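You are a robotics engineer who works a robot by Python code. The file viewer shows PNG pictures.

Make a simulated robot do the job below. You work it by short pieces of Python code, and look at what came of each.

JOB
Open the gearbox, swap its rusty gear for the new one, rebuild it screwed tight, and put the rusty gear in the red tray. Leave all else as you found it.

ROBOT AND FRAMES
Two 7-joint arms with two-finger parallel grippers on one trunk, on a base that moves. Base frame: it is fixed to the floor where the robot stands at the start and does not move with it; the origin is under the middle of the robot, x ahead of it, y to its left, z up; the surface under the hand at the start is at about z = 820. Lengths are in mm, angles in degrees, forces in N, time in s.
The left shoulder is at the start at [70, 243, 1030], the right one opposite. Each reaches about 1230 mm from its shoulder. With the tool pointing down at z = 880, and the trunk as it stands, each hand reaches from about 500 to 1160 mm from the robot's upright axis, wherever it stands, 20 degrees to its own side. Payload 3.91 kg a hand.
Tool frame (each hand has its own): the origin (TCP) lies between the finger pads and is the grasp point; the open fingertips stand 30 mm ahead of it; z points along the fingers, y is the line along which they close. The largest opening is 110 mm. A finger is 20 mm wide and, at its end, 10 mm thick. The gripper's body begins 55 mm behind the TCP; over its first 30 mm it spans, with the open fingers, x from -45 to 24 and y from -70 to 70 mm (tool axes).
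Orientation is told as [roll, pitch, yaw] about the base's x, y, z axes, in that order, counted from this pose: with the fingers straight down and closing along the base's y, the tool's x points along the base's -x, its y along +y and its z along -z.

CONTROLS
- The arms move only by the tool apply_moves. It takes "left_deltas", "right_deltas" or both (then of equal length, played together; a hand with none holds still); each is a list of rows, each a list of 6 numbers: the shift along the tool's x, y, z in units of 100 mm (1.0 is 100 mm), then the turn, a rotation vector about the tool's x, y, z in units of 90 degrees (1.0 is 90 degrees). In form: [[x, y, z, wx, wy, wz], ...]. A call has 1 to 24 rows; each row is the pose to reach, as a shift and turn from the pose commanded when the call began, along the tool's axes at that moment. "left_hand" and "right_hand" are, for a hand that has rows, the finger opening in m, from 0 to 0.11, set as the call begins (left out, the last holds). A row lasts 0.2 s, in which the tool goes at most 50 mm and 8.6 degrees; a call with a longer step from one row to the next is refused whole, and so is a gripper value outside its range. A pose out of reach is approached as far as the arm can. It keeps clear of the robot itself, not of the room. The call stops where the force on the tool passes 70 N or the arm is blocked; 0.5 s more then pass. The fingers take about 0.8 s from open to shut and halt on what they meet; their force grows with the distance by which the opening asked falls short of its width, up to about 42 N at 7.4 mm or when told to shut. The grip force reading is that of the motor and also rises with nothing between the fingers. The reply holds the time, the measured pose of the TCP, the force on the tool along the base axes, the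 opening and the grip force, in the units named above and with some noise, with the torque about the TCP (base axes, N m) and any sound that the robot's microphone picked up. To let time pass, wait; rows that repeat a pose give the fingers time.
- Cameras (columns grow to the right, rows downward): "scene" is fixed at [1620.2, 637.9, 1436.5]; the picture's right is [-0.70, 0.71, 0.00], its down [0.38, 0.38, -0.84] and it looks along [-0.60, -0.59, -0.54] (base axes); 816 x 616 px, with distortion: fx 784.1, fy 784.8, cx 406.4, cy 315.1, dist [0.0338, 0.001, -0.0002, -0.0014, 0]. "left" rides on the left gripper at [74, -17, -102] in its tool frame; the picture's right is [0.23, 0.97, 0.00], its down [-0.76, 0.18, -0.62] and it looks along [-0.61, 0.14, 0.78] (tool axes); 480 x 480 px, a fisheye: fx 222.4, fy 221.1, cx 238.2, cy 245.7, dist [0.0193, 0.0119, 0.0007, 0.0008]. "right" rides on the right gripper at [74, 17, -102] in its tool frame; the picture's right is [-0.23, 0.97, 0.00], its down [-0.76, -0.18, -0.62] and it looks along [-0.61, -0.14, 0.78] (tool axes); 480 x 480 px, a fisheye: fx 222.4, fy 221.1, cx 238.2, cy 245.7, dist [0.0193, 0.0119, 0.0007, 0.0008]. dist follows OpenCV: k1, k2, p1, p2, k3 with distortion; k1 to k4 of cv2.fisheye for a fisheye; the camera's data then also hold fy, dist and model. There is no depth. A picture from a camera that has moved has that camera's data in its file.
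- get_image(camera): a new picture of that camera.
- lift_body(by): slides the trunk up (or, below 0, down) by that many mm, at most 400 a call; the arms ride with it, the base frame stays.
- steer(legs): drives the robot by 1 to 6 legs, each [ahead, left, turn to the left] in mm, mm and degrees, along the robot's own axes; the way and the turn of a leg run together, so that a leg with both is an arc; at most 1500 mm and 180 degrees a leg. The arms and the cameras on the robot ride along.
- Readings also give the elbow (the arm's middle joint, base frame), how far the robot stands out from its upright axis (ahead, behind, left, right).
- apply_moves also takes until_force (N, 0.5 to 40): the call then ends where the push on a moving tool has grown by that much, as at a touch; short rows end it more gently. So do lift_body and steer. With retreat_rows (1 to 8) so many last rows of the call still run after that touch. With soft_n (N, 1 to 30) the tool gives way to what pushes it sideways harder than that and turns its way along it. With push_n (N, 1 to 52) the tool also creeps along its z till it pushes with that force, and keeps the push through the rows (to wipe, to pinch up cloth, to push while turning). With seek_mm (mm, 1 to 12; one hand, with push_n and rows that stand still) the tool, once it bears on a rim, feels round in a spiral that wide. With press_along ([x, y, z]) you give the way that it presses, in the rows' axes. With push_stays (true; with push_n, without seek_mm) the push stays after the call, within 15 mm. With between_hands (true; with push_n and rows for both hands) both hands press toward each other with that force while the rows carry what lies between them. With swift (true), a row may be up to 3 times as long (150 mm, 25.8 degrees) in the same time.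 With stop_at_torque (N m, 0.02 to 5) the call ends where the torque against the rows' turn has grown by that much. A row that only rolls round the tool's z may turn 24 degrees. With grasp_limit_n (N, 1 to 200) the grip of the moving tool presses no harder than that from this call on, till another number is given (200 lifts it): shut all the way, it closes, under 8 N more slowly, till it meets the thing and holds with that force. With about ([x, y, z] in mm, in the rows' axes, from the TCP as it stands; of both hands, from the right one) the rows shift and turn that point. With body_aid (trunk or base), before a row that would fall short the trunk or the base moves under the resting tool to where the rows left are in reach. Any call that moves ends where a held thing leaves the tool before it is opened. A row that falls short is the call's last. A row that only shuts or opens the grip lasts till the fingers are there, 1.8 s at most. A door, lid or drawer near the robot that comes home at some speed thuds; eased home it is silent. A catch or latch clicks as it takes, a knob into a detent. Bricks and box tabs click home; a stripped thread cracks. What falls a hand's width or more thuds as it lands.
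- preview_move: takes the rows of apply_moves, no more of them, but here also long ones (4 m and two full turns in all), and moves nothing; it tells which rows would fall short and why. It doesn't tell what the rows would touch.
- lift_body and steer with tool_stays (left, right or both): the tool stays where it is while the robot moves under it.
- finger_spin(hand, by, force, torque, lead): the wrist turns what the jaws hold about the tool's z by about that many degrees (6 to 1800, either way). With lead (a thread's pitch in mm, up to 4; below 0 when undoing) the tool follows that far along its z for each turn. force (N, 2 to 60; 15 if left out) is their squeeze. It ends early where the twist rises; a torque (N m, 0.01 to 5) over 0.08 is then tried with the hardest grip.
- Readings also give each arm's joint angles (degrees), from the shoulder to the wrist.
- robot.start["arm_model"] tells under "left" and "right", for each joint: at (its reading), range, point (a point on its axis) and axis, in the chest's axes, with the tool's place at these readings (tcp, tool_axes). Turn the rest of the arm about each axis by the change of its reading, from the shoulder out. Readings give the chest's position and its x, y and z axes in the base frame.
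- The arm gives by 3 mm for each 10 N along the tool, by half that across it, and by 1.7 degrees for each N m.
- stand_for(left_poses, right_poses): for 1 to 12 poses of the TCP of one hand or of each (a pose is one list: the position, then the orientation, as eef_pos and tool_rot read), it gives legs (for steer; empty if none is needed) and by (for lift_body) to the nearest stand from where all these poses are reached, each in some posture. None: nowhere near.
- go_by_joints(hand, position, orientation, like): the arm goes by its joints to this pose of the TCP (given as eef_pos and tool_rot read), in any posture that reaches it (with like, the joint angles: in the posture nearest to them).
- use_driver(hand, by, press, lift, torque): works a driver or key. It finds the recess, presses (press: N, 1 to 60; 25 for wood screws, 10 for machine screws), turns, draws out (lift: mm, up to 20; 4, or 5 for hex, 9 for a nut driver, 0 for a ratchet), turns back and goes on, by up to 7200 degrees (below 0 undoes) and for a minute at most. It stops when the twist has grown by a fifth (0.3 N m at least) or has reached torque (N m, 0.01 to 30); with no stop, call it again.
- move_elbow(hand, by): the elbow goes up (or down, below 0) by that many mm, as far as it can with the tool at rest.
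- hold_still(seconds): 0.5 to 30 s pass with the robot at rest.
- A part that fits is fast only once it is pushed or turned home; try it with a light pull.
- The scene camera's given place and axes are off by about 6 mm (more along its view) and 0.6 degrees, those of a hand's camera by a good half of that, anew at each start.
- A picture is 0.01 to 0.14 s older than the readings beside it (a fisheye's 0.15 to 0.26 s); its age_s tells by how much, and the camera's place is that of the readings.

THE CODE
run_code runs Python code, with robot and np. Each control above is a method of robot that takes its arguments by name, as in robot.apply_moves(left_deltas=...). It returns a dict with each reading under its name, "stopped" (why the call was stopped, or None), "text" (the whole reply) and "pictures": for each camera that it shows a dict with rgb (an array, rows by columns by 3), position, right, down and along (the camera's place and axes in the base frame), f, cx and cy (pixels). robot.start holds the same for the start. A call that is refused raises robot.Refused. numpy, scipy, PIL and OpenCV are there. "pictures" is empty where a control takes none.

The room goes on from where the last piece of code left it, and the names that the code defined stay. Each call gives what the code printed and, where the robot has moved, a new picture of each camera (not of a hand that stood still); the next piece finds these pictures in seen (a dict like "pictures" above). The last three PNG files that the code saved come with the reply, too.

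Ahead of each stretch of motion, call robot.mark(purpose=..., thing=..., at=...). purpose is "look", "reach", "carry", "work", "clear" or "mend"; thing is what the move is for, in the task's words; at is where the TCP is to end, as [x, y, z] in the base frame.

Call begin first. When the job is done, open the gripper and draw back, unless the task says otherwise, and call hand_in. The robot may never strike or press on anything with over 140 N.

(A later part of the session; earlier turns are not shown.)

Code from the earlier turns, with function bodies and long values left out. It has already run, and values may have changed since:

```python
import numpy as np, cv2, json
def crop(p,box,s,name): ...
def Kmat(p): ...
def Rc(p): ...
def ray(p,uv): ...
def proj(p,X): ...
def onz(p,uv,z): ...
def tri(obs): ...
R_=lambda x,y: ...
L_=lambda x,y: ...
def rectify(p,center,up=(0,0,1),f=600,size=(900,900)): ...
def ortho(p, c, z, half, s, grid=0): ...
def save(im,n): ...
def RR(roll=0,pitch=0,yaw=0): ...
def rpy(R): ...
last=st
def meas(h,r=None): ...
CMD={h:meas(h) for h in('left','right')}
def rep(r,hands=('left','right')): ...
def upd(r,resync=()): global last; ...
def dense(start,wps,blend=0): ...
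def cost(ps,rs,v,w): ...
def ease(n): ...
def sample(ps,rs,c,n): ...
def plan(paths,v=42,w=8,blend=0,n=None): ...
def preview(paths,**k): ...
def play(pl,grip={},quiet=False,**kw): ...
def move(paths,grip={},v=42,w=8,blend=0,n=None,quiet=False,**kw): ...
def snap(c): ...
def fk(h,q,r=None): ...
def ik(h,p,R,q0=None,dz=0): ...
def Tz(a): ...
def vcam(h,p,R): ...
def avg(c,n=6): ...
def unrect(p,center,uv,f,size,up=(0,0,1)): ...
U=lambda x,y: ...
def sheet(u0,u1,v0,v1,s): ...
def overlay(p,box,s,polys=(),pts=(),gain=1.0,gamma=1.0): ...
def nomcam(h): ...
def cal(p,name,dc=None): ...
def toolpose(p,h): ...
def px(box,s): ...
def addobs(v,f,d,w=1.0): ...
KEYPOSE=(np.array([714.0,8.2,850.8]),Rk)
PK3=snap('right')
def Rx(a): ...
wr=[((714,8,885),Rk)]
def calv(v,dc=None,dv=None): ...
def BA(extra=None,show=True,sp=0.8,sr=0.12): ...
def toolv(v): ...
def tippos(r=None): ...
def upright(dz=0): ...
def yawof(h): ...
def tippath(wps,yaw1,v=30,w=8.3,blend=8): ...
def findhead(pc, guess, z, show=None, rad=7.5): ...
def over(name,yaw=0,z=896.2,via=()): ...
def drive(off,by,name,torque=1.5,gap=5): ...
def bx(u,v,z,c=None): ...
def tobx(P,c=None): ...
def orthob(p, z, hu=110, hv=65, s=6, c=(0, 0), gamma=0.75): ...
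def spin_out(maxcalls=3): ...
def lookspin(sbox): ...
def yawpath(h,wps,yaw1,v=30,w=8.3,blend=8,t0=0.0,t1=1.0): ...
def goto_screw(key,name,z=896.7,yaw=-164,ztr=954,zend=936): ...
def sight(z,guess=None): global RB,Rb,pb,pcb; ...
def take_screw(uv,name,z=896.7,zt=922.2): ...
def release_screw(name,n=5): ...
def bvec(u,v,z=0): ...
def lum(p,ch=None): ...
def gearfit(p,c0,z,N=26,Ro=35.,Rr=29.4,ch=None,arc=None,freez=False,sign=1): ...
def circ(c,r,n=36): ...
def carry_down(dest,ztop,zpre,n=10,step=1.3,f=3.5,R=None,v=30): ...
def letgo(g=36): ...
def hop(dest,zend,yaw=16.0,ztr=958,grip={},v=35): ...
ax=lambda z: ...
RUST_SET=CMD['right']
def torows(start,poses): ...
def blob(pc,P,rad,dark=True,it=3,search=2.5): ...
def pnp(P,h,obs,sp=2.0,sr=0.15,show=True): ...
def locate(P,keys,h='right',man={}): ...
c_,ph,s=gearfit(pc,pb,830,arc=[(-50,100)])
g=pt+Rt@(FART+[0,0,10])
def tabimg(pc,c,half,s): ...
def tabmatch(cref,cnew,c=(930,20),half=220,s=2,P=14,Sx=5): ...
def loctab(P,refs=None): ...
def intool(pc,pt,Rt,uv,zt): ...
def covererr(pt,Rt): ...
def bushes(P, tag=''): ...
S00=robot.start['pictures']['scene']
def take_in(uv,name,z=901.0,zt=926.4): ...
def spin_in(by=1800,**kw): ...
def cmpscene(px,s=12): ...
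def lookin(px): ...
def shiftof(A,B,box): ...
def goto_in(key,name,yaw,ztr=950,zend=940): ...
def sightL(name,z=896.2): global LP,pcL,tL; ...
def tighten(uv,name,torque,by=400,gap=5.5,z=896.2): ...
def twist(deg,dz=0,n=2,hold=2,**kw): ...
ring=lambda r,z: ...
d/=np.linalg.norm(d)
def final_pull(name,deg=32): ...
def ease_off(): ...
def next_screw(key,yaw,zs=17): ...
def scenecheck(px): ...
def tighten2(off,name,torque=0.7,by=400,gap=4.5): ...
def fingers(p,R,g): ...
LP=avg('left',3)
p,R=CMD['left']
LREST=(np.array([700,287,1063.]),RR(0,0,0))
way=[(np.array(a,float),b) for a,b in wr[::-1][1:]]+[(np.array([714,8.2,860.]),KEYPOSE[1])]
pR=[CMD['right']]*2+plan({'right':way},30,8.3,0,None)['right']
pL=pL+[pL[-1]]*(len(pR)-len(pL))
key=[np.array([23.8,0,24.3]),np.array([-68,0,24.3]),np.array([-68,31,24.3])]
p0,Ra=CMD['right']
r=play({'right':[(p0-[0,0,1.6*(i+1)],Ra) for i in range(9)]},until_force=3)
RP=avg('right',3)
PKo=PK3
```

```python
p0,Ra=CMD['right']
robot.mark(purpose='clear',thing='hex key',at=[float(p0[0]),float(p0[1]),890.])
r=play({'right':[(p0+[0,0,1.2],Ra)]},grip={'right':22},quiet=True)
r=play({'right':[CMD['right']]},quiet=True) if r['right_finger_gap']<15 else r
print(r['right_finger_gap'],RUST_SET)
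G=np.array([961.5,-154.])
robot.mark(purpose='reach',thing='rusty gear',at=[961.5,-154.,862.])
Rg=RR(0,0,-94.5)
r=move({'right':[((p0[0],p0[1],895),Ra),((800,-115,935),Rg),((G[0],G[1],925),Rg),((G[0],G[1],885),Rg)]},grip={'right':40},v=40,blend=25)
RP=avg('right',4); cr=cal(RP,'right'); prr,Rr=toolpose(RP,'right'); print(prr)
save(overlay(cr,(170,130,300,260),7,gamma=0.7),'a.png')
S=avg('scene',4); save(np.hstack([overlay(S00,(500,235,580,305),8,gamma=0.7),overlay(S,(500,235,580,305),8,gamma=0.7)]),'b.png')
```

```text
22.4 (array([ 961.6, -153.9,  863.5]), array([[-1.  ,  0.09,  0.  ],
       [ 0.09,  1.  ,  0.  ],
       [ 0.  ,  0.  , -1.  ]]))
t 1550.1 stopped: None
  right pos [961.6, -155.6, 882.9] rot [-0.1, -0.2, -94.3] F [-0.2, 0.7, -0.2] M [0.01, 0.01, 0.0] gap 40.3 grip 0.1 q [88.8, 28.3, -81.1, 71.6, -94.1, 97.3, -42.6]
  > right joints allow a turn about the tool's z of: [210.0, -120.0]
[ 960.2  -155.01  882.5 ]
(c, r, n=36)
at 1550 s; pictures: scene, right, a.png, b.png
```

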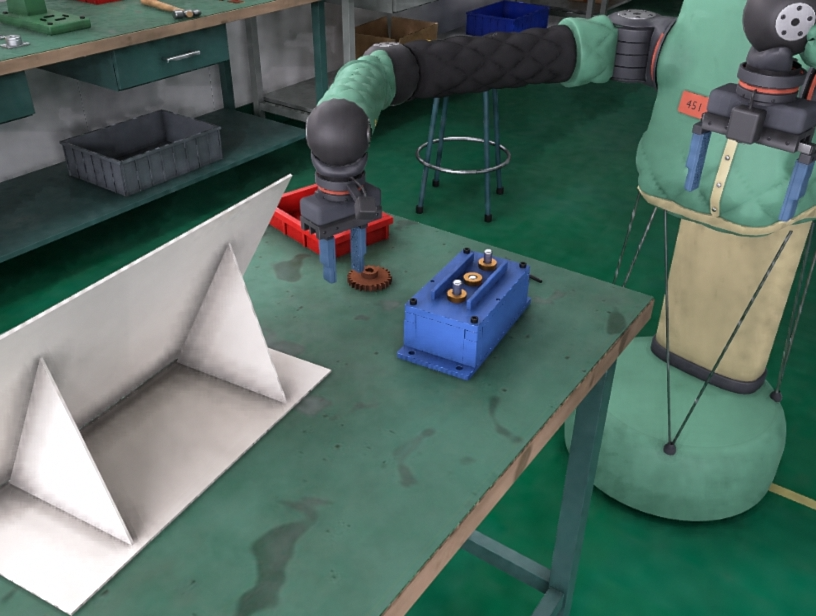

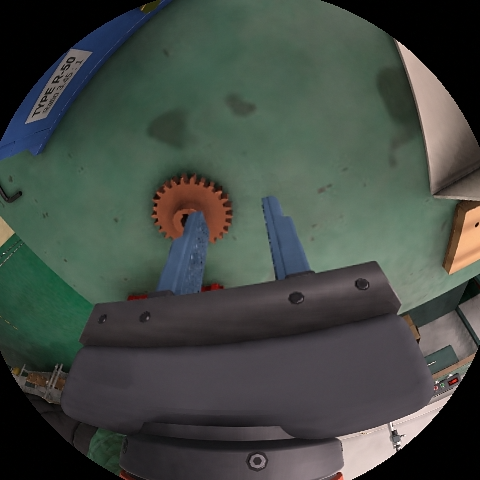

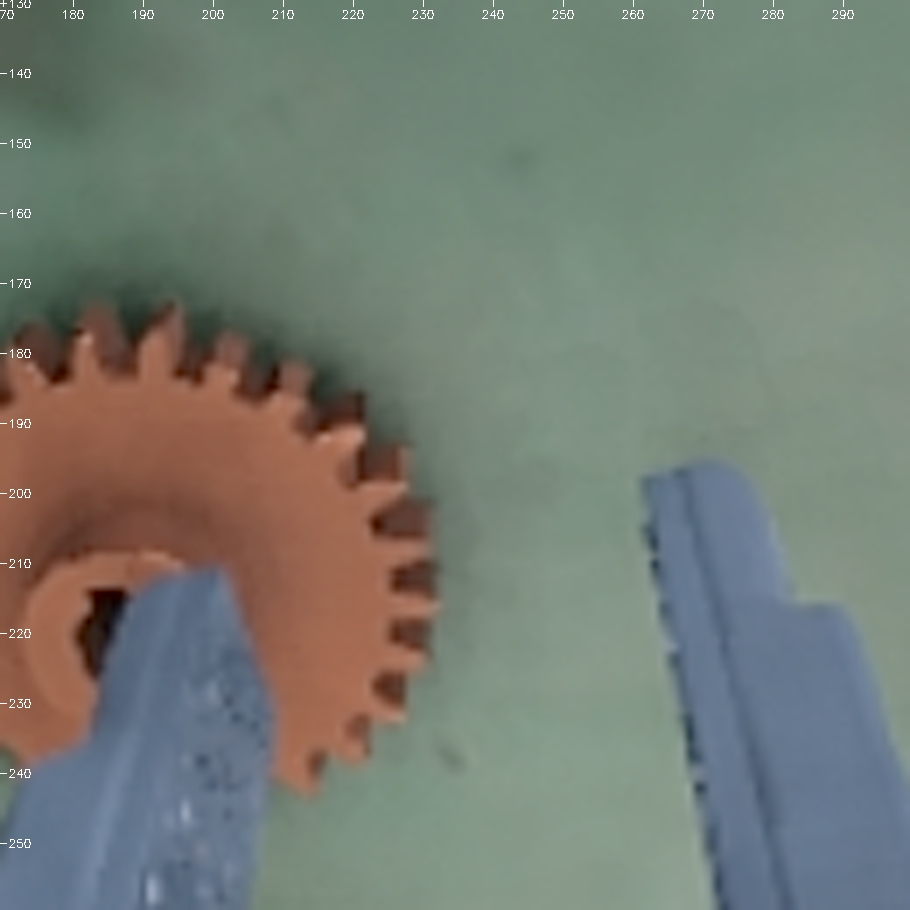

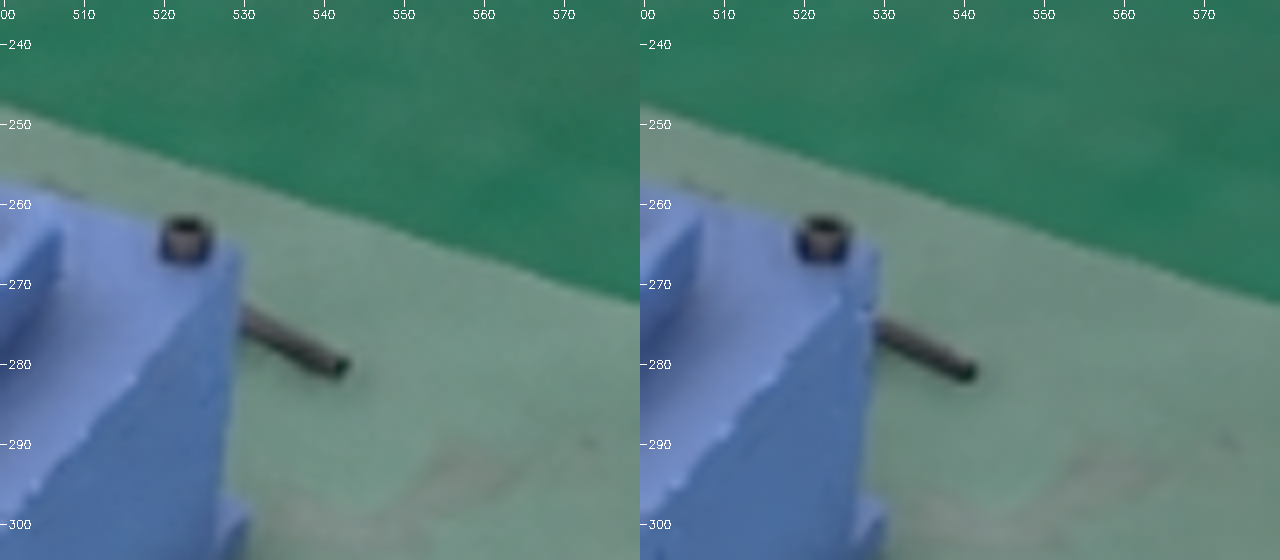

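```python
print(last['text'][-600:])
S=avg('scene',4); cs2=cal(S,'scene'); RP=avg('right',4); cr=cal(RP,'right'); prr,Rr=toolpose(RP,'right')
c0=onz(cr,(191.5,211.5),830.); print(c0, onz(cs2,(370,276),830.))
g,ph,sc_=gearfit(cr,c0,830.,arc=[(-20,170)],ch=0); print(g,ph,sc_)
save(overlay(cr,(140,160,250,260),8,polys=[circ(g,35),circ(g+[0,0,12],12.5)],gamma=0.7),'a.png')
save(overlay(cs2,(310,220,420,320),8,polys=[circ(g,35),circ(g+[0,0,12],12.5)],gamma=0.7),'b.png')
d=np.abs(np.asarray(S['rgb'],float)-np.asarray(S00['rgb'],float)).max(-1)
save(np.clip(d*3,0,255).astype(np.uint8),'c.png')
```

```text
_eef_pos: [961.6, -155.6, 882.9]
right_tool_rot: [-0.1, -0.2, -94.3]
right_wrist_force: [-0.2, 0.7, -0.2]
right_moment: [0.01, 0.01, 0.0]
right_finger_gap: 40.3
right_grasp_force: 0.1
right_joint angles: [88.8, 28.3, -81.1, 71.6, -94.1, 97.3, -42.6]
right_elbow: [565.9, -468.1, 1020.9]
right joints allow a turn about the tool's z of: [210.0, -120.0]
trunk travel left (down, up): [-469.0, 471.0]
robot x, y, heading: [0.8, 0.8, 0.2]
stands out: [1022.0, 270.0, 755.0, 556.0]
chest position: [10.6, 1.2, 1022.8]
chest axes: [[0.9999, -0.0001, -0.0108], [0.0, 1.0, -0.0013], [0.0108, 0.0013, 0.9999]]
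[ 924.22 -152.81  830.  ] [ 909.67 -153.45  830.  ]
Traceback (most recent call last):
  File "code127", line 4, in <module>
    g,ph,sc_=gearfit(cr,c0,830.,arc=[(-20,170)],ch=0); print(g,ph,sc_)
             ~~~~~~~^^^^^^^^^^^^^^^^^^^^^^^^^^^^^^^^^
  File "code50", line 7, in gearfit
    I=lum(p,ch); th=np.radians(np.arange(0,360,0.6) if arc is None else np.concatenate([np.arange(a,b,0.6) for a,b in arc])+BA_)
  File "code50", line 5, in lum
    im=np.asarray(p['rgb'],float); return im.mean(2) if ch is None else im@np.array(ch,float)
                                                                        ~~^~~~~~~~~~~~~~~~~~~
ValueError: matmul: Input operand 1 does not have enough dimensions (has 0, gufunc core with signature (n?,k),(k,m?)->(n?,m?) requires 1)
at 1550 s; pictures: none, as the robot has not moved
```

```python
S=avg('scene',4); cs2=cal(S,'scene'); RP=avg('right',4); cr=cal(RP,'right'); prr,Rr=toolpose(RP,'right')
g,ph,sc_=gearfit(cr,c0,830.,arc=[(-20,170)],ch=[1,-1,0]); print(g,ph,sc_)
save(overlay(cr,(140,160,250,260),8,polys=[circ(g,35),circ(g+[0,0,12],12.5)],gamma=0.7),'a.png')
save(overlay(cs2,(310,220,420,320),8,polys=[circ(g,35),circ(g+[0,0,12],12.5)],gamma=0.7),'b.png')
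d=np.abs(np.asarray(S['rgb'],float)-np.asarray(S00['rgb'],float)).max(-1)
save(np.clip(d*3,0,255).astype(np.uint8),'c.png')
```

```text
[ 922.05 -156.01  830.  ] 6.710291921851187 0.8510765226762038
at 1550 s; pictures: a.png, b.png, c.png
```

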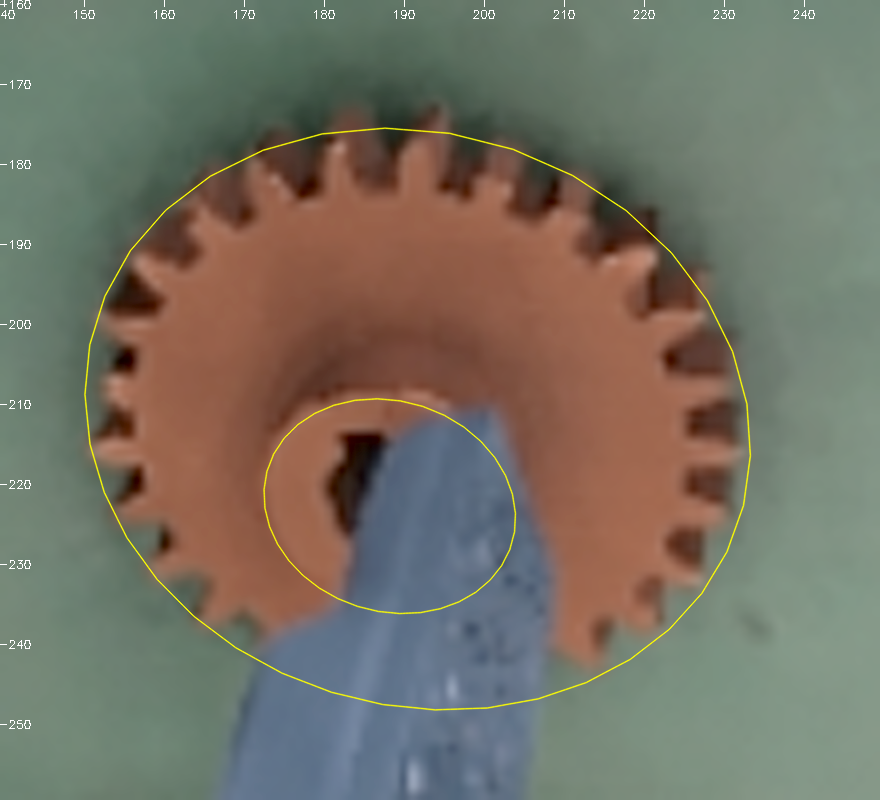

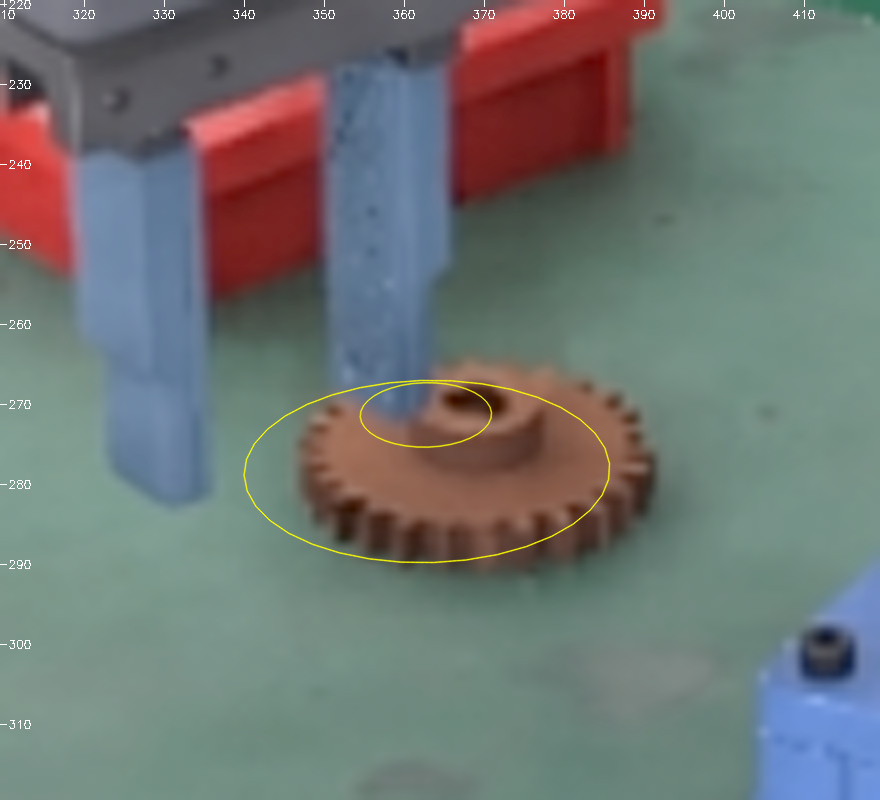

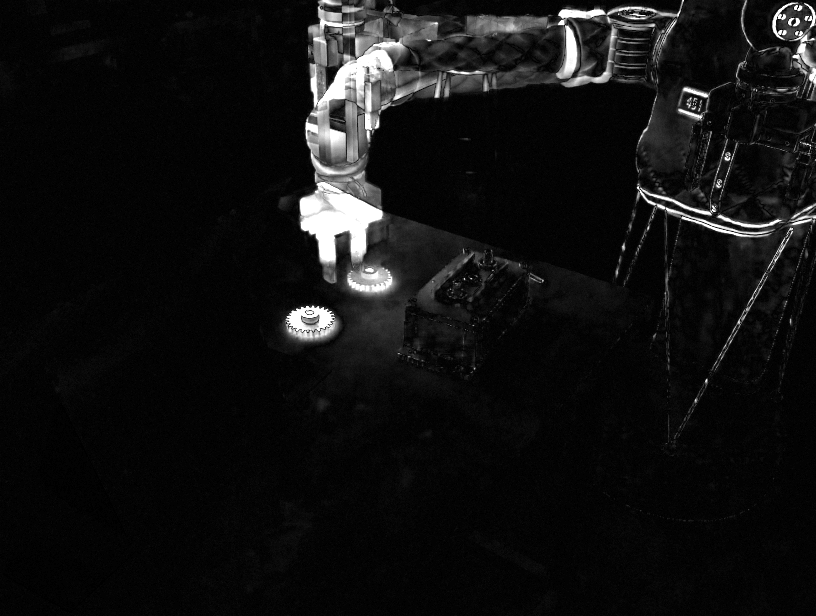

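```python
r=upd(robot.hold_still(seconds=0.5)); rep(r,['right'])
S=avg('scene',4); cs2=cal(S,'scene'); RP=avg('right',4); cr=cal(RP,'right'); prr,Rr=toolpose(RP,'right'); print(prr)
im=np.asarray(RP['rgb'],float); m=((im[...,0]-im[...,1])>25)&(im[...,1]>45); m[270:]=0; m[:120]=0; m[:,:100]=0; m[:,300:]=0
vv,uu=np.nonzero(m); c0=onz(cr,(uu.mean(),vv.mean()),830.); print(c0)
g,ph,sc_=gearfit(cr,c0,830.,arc=[(-20,200)],ch=[1,-1,0]); print(g,ph,sc_)
save(overlay(cr,(120,150,250,270),7,polys=[circ(g,35),circ(g+[0,0,12],12.5)],gamma=0.7),'a.png')
save(overlay(cs2,(310,220,420,320),8,polys=[circ(g,35),circ(g+[0,0,12],12.5)],gamma=0.7),'b.png')
```

```text
t 1550.8 stopped: None
  right pos [961.6, -155.1, 882.8] rot [-0.1, -0.2, -94.3] F [-0.6, -0.3, -0.5] M [-0.01, -0.01, 0.0] gap 40.3 grip 0.0 q [88.8, 28.3, -81.1, 71.7, -94.1, 97.3, -42.6]
[ 960.28 -155.01  882.2 ]
[ 869.55 -159.03  830.  ]
[ 867.04 -160.7   830.  ] 6.549592555094971 0.7845740758768371
at 1551 s; pictures: scene, a.png, b.png
```

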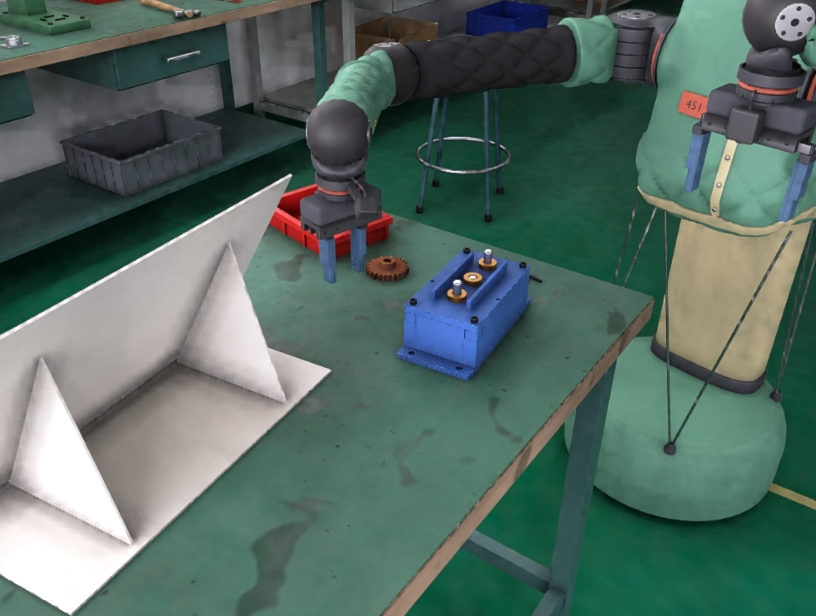

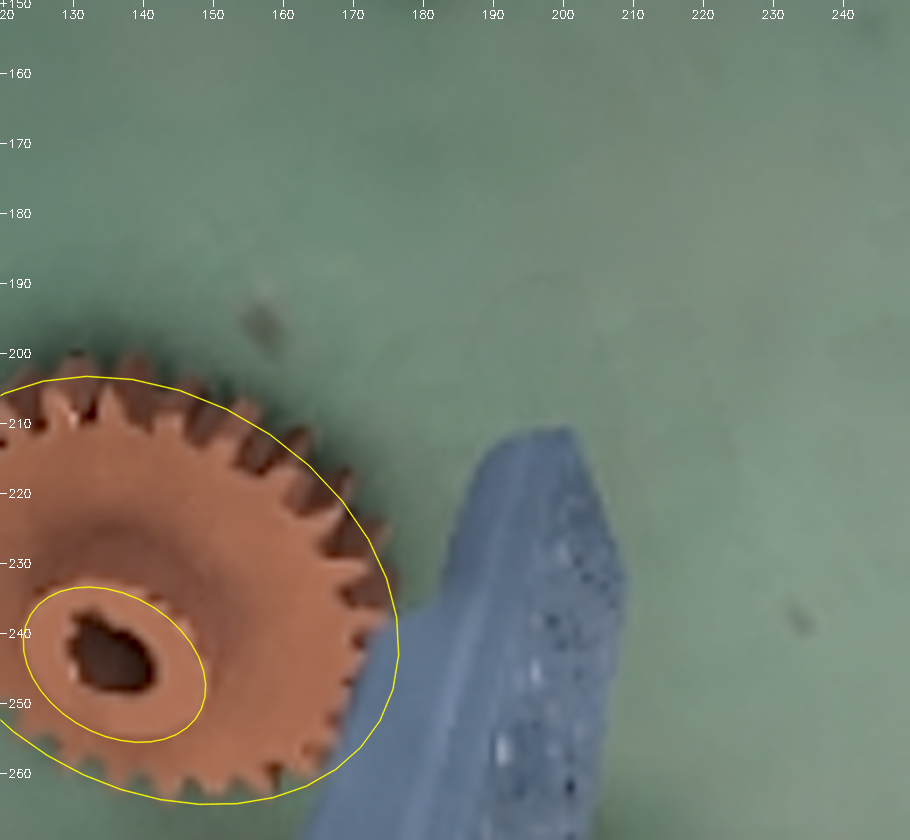

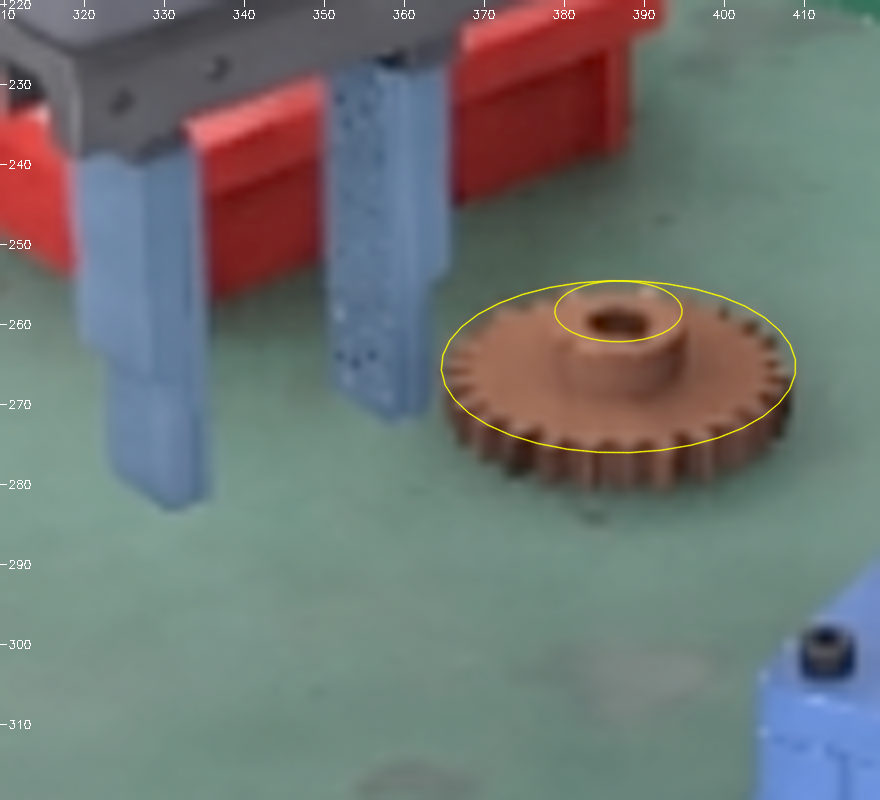

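```python
p0,Ra=CMD['right']; d=g-prr
G=p0[:2]+d[:2]+[0.5,0.3]; zt=p0[2]+(863.0-prr[2]); print(G,zt)
robot.mark(purpose='reach',thing='rusty gear',at=[float(G[0]),float(G[1]),863.])
r=move({'right':[((G[0],G[1],p0[2]+4),Ra),((G[0],G[1],zt),Ra)]},v=20,blend=8)
RP=avg('right',3); cr=cal(RP,'right'); prr,Rr=toolpose(RP,'right'); print(prr)
g2,ph,sc_=gearfit(cr,prr,830.,arc=[(20,130)],ch=[1,-1,0]); print(g2,sc_,Rr.T@(g2-prr))
save(overlay(cr,(170,150,300,280),7,polys=[circ(np.r_[prr[:2],842],12.5)],gamma=0.7),'a.png')
```

```text
[ 868.76 -159.39] 865.798238816382
t 1552.6 stopped: None
  right pos [866.9, -157.8, 867.3] rot [0.0, -0.2, -94.3] F [-0.1, 0.5, -0.6] M [-0.02, -0.02, 0.01] gap 40.3 grip 0.1 q [87.1, 36.1, -81.3, 89.3, -93.0, 96.7, -32.8]
  > right joints allow a turn about the tool's z of: [200.0, -130.0]
[ 867.83 -158.92  865.82]
[ 867.27 -161.41  830.  ] 0.8922880752114166 [-2.34 -0.33 35.83]
at 1553 s; pictures: scene, right, a.png
```

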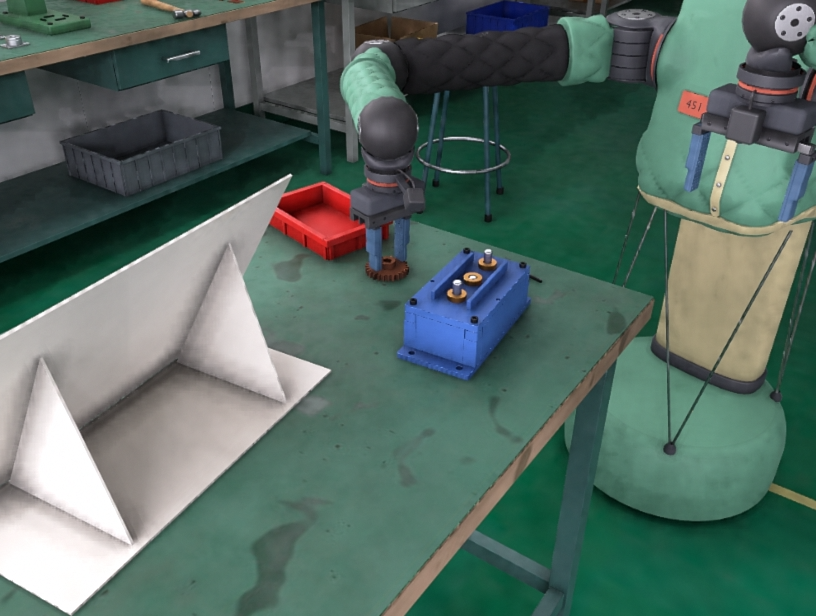

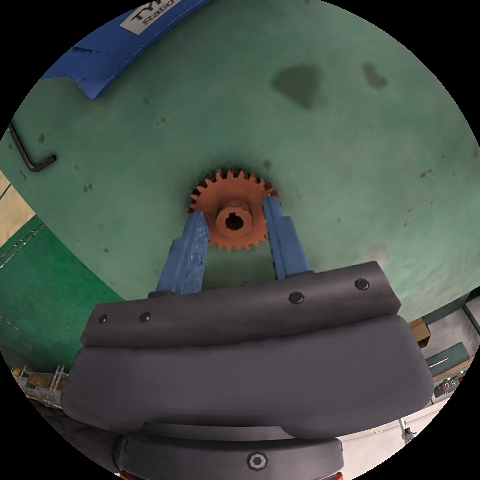

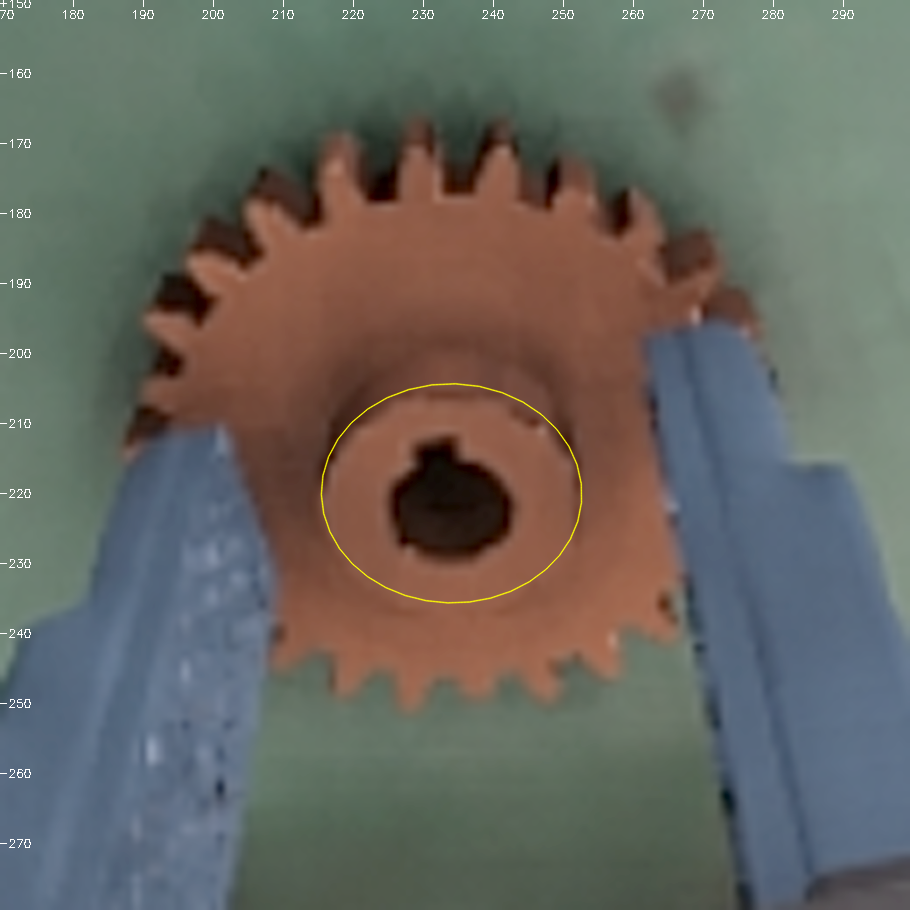

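```python
p0,Ra=CMD['right']
tgt=p0+Ra@[-1.8,-0.2,0]-[0,0,4.2]
r=play({'right':[(tgt,Ra)]*4},grip={'right':0})
if r['right_grasp_force']<25: r=play({'right':[CMD['right']]})
assert 21<r['right_finger_gap']<27, r['right_finger_gap']
p0,Ra=CMD['right']; zg=p0[2]
S=avg('scene',3); print('tray shift px',shiftof(S00,S,(295,180,345,262)))
T_=np.array([847,-343.])
robot.mark(purpose='carry',thing='rusty gear',at=[847.,-343.,866.])
r=move({'right':[((p0[0],p0[1],zg+64),Ra),((T_[0],T_[1],zg+64),Ra),((T_[0],T_[1],zg+14),Ra)]},v=32,blend=18)
RP=avg('right',3); save(overlay(cal(RP,'right'),(60,60,420,330),3,gamma=0.7),'a.png')
```

```text
t 1553.4 stopped: None
  right pos [867.9, -159.9, 862.0] rot [-0.2, -0.3, -94.3] F [-1.9, 0.2, 3.3] M [0.06, 0.14, 0.04] gap 25.1 grip 42.0 q [86.8, 36.2, -81.4, 89.2, -93.1, 96.6, -33.0]
  > right joints allow a turn about the tool's z of: [200.0, -130.0]
tray shift px (0.998, array([-0.06, -0.06], dtype=float32))
t 1556.7 stopped: None
  right pos [848.5, -341.5, 874.9] rot [-0.1, -0.2, -94.3] F [0.8, -0.1, -2.2] M [0.03, -0.01, -0.01] gap 25.1 grip 42.0 q [87.4, 50.6, -80.4, 91.9, -91.9, 97.4, -44.6]
  > right joints allow a turn about the tool's z of: [210.0, -120.0]
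at 1557 s; pictures: scene, right, a.png
```

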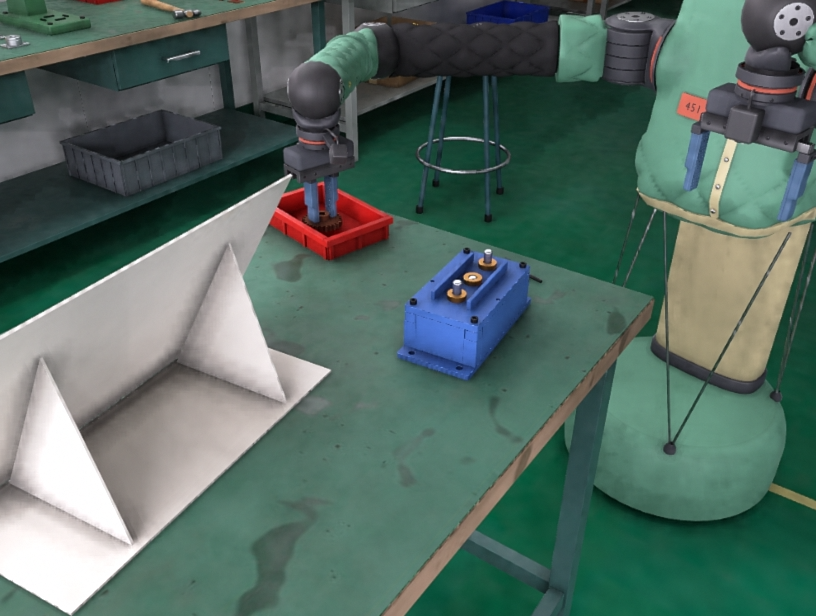

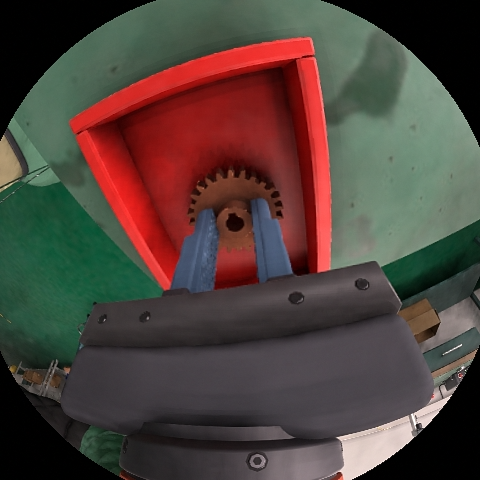

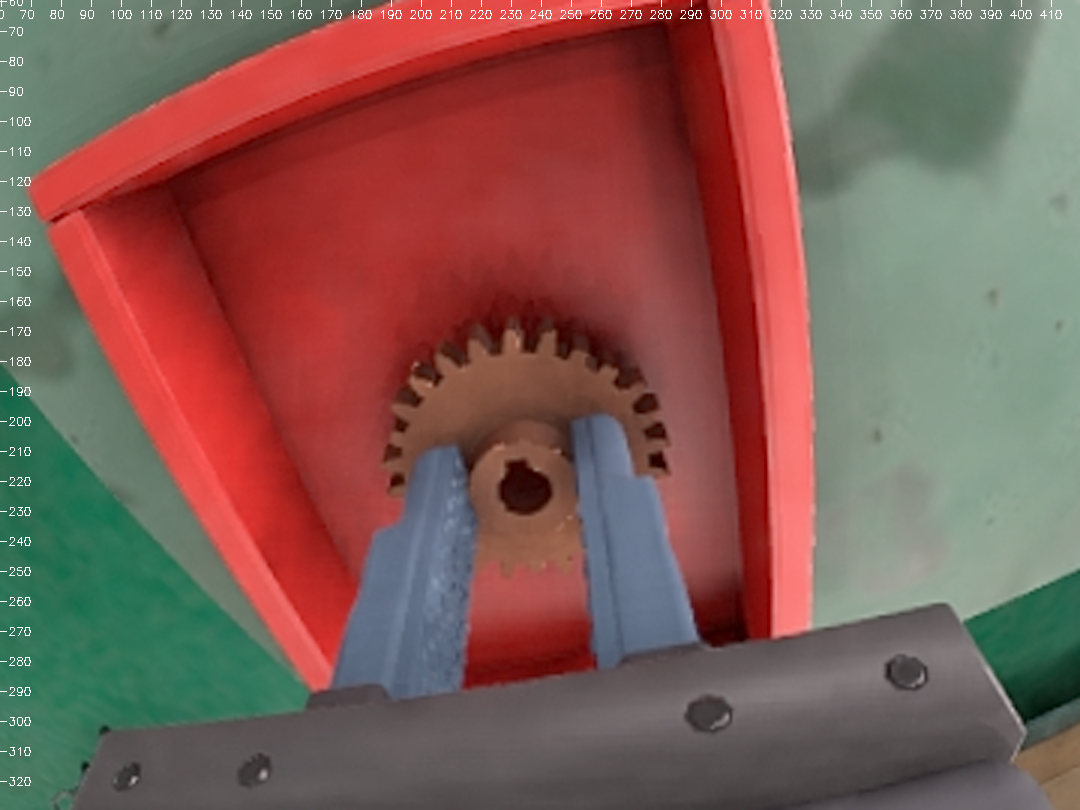

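```python
p0,Ra=CMD['right']
r=play({'right':[(p0-[0,0,1.7*(i+1)],Ra) for i in range(11)]},until_force=3)
assert r['stopped'], 'no touch'
p0,Ra=CMD['right']
robot.mark(purpose='clear',thing='rusty gear',at=[760.,-320.,1030.])
r=play({'right':[CMD['right']]},grip={'right':42},quiet=True); print(r['right_finger_gap'])
assert r['right_finger_gap']>33
r=move({'right':[((p0[0],p0[1],935),Ra),((760,-320,1030),Ra)]},v=38,blend=25,grip={'right':70})
S=avg('scene',6); RP=avg('right',3); LP=avg('left',3)
save(np.hstack([overlay(S00,(260,170,560,390),3,gamma=0.8),overlay(S,(260,170,560,390),3,gamma=0.8)]),'a.png')
d=np.abs(np.asarray(S['rgb'],float)-np.asarray(S00['rgb'],float)).max(-1)
save(np.clip(d*3,0,255).astype(np.uint8),'c.png')
print('tray',shiftof(S00,S,(330,195,395,262)),'box',shiftof(S00,S,(392,235,535,385)),'stand',shiftof(S00,S,(280,345,340,400)))
```

```text
t 1558.8 stopped: stopped in row 8 (right hand): the force on the tool changed by as much as was asked; the commanded pose now lies on the row's line, as far along as the tool got
  right pos [848.4, -344.7, 866.2] rot [-0.1, -0.2, -94.3] F [0.7, -0.7, -1.9] M [0.01, 0.04, -0.02] gap 25.1 grip 41.8 q [86.8, 50.8, -80.5, 92.0, -92.2, 96.9, -44.7]
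  > right joints allow a turn about the tool's z of: [210.0, -120.0]
  > stopped in row 8 (right hand): the force on the tool changed by as much as was asked; the commanded pose now lies on the row's line, as far along as the tool got
42.2
t 1561.8 stopped: None
  right pos [760.2, -320.2, 1030.9] rot [0.0, 0.0, -94.4] F [0.8, 0.3, 0.4] M [0.02, 0.01, 0.0] gap 70.2 grip 0.0 q [99.7, 54.0, -79.9, 101.5, -80.9, 106.0, -36.3]
  > right joints allow a turn about the tool's z of: [210.0, -130.0]
tray (0.866, array([0.49, 0.12], dtype=float32)) box (0.995, array([-0.16, -0.04], dtype=float32)) stand (0.999, array([-0.04, -0.01], dtype=float32))
at 1562 s; pictures: scene, right, a.png, c.png
```

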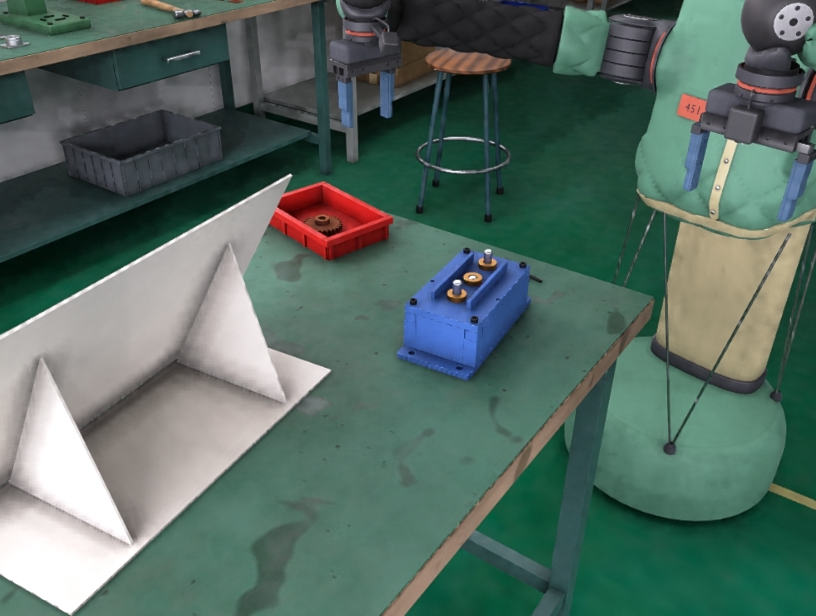

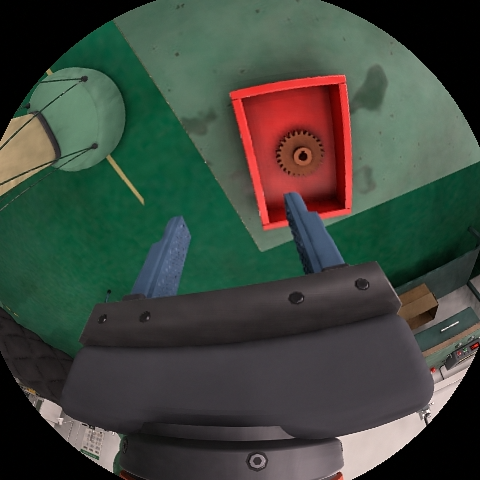

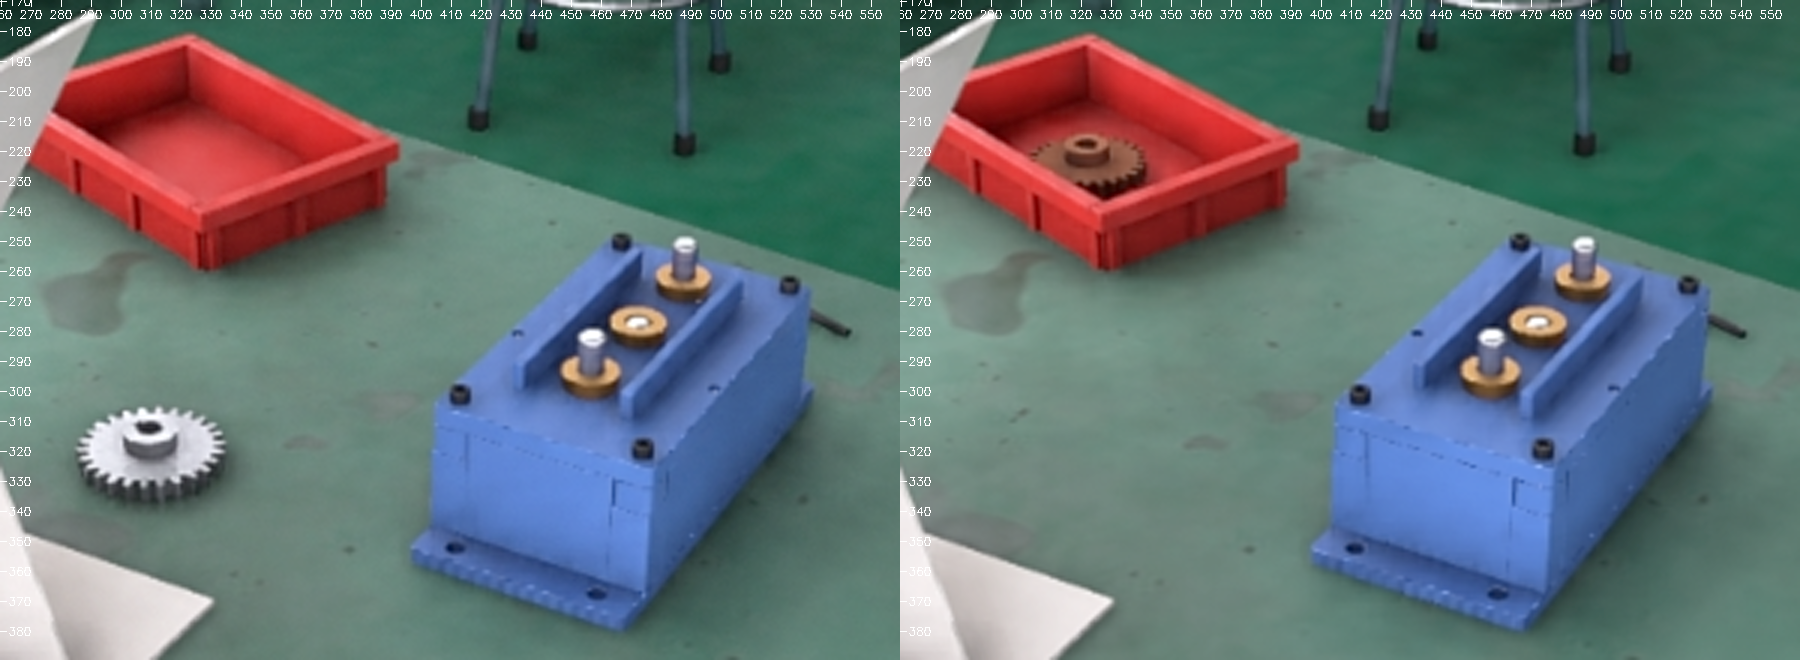

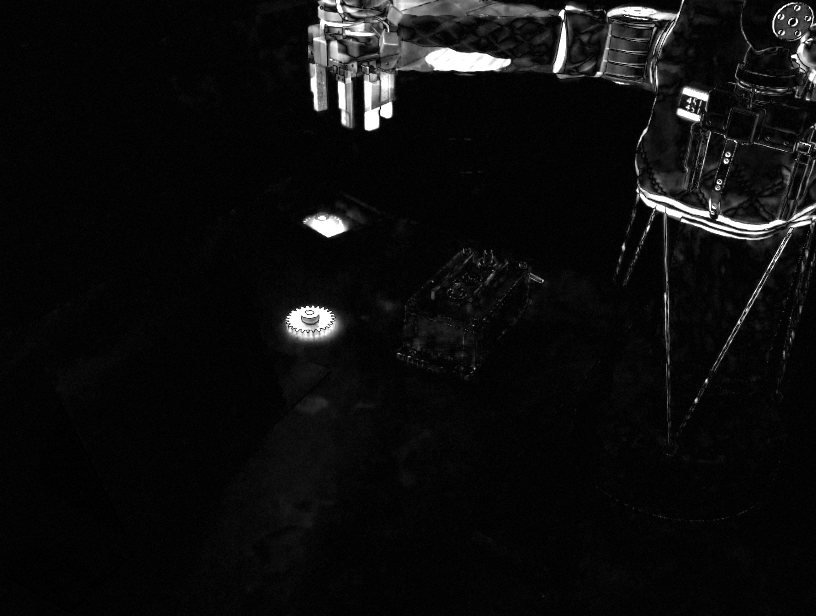

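```python
Sa=S; r=upd(robot.hold_still(seconds=2)); rep(r)
S=avg('scene',6)
d=np.abs(np.asarray(S['rgb'],float)-np.asarray(Sa['rgb'],float)).max(-1)[170:400,250:570]; print('largest change on the bench',d.max(),'pixels over 25:',int((d>25).sum()))
save(overlay(S,(260,170,560,390),3,gamma=0.8),'a.png')
```

```text
t 1563.8 stopped: None
  left pos [700.7, 286.1, 1063.4] rot [-0.2, -0.2, -0.2] F [-0.6, 1.3, 0.1] M [-0.02, -0.02, -0.02] gap 109.9 grip 0.0 q [104.5, 55.1, -81.1, 109.0, -75.4, 106.0, -123.5]
  right pos [760.3, -320.2, 1030.9] rot [-0.1, 0.0, -94.4] F [-0.2, -0.9, -0.6] M [-0.01, 0.05, 0.0] gap 70.2 grip 0.1 q [99.7, 54.0, -79.9, 101.5, -80.9, 106.0, -36.3]
largest change on the bench 3.0 pixels over 25: 0
at 1564 s; pictures: scene, a.png
```

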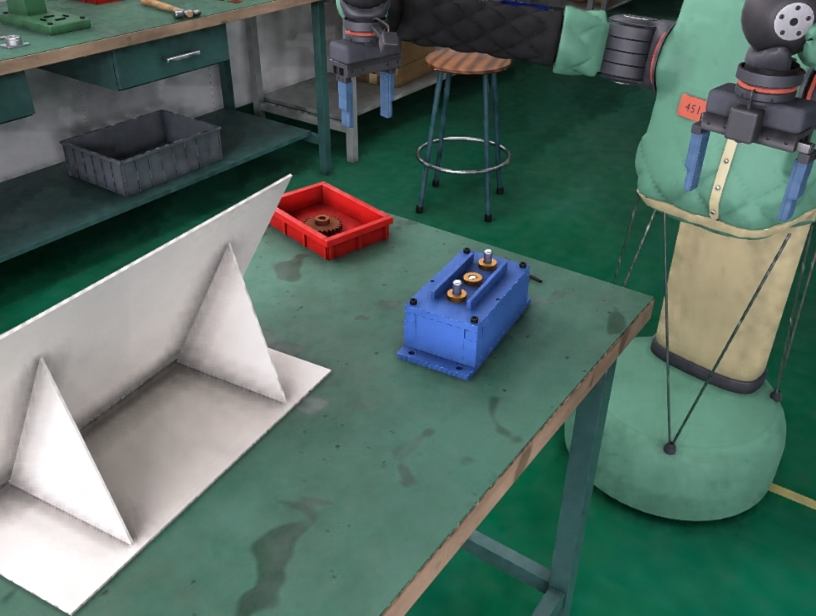

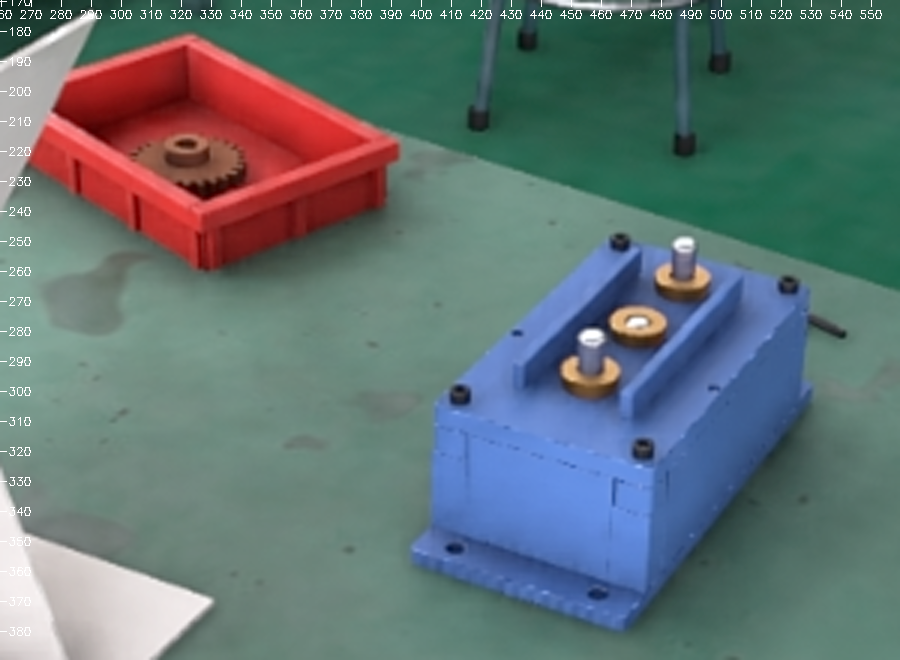

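Request:
hand_in()

```text
Handed in.
```

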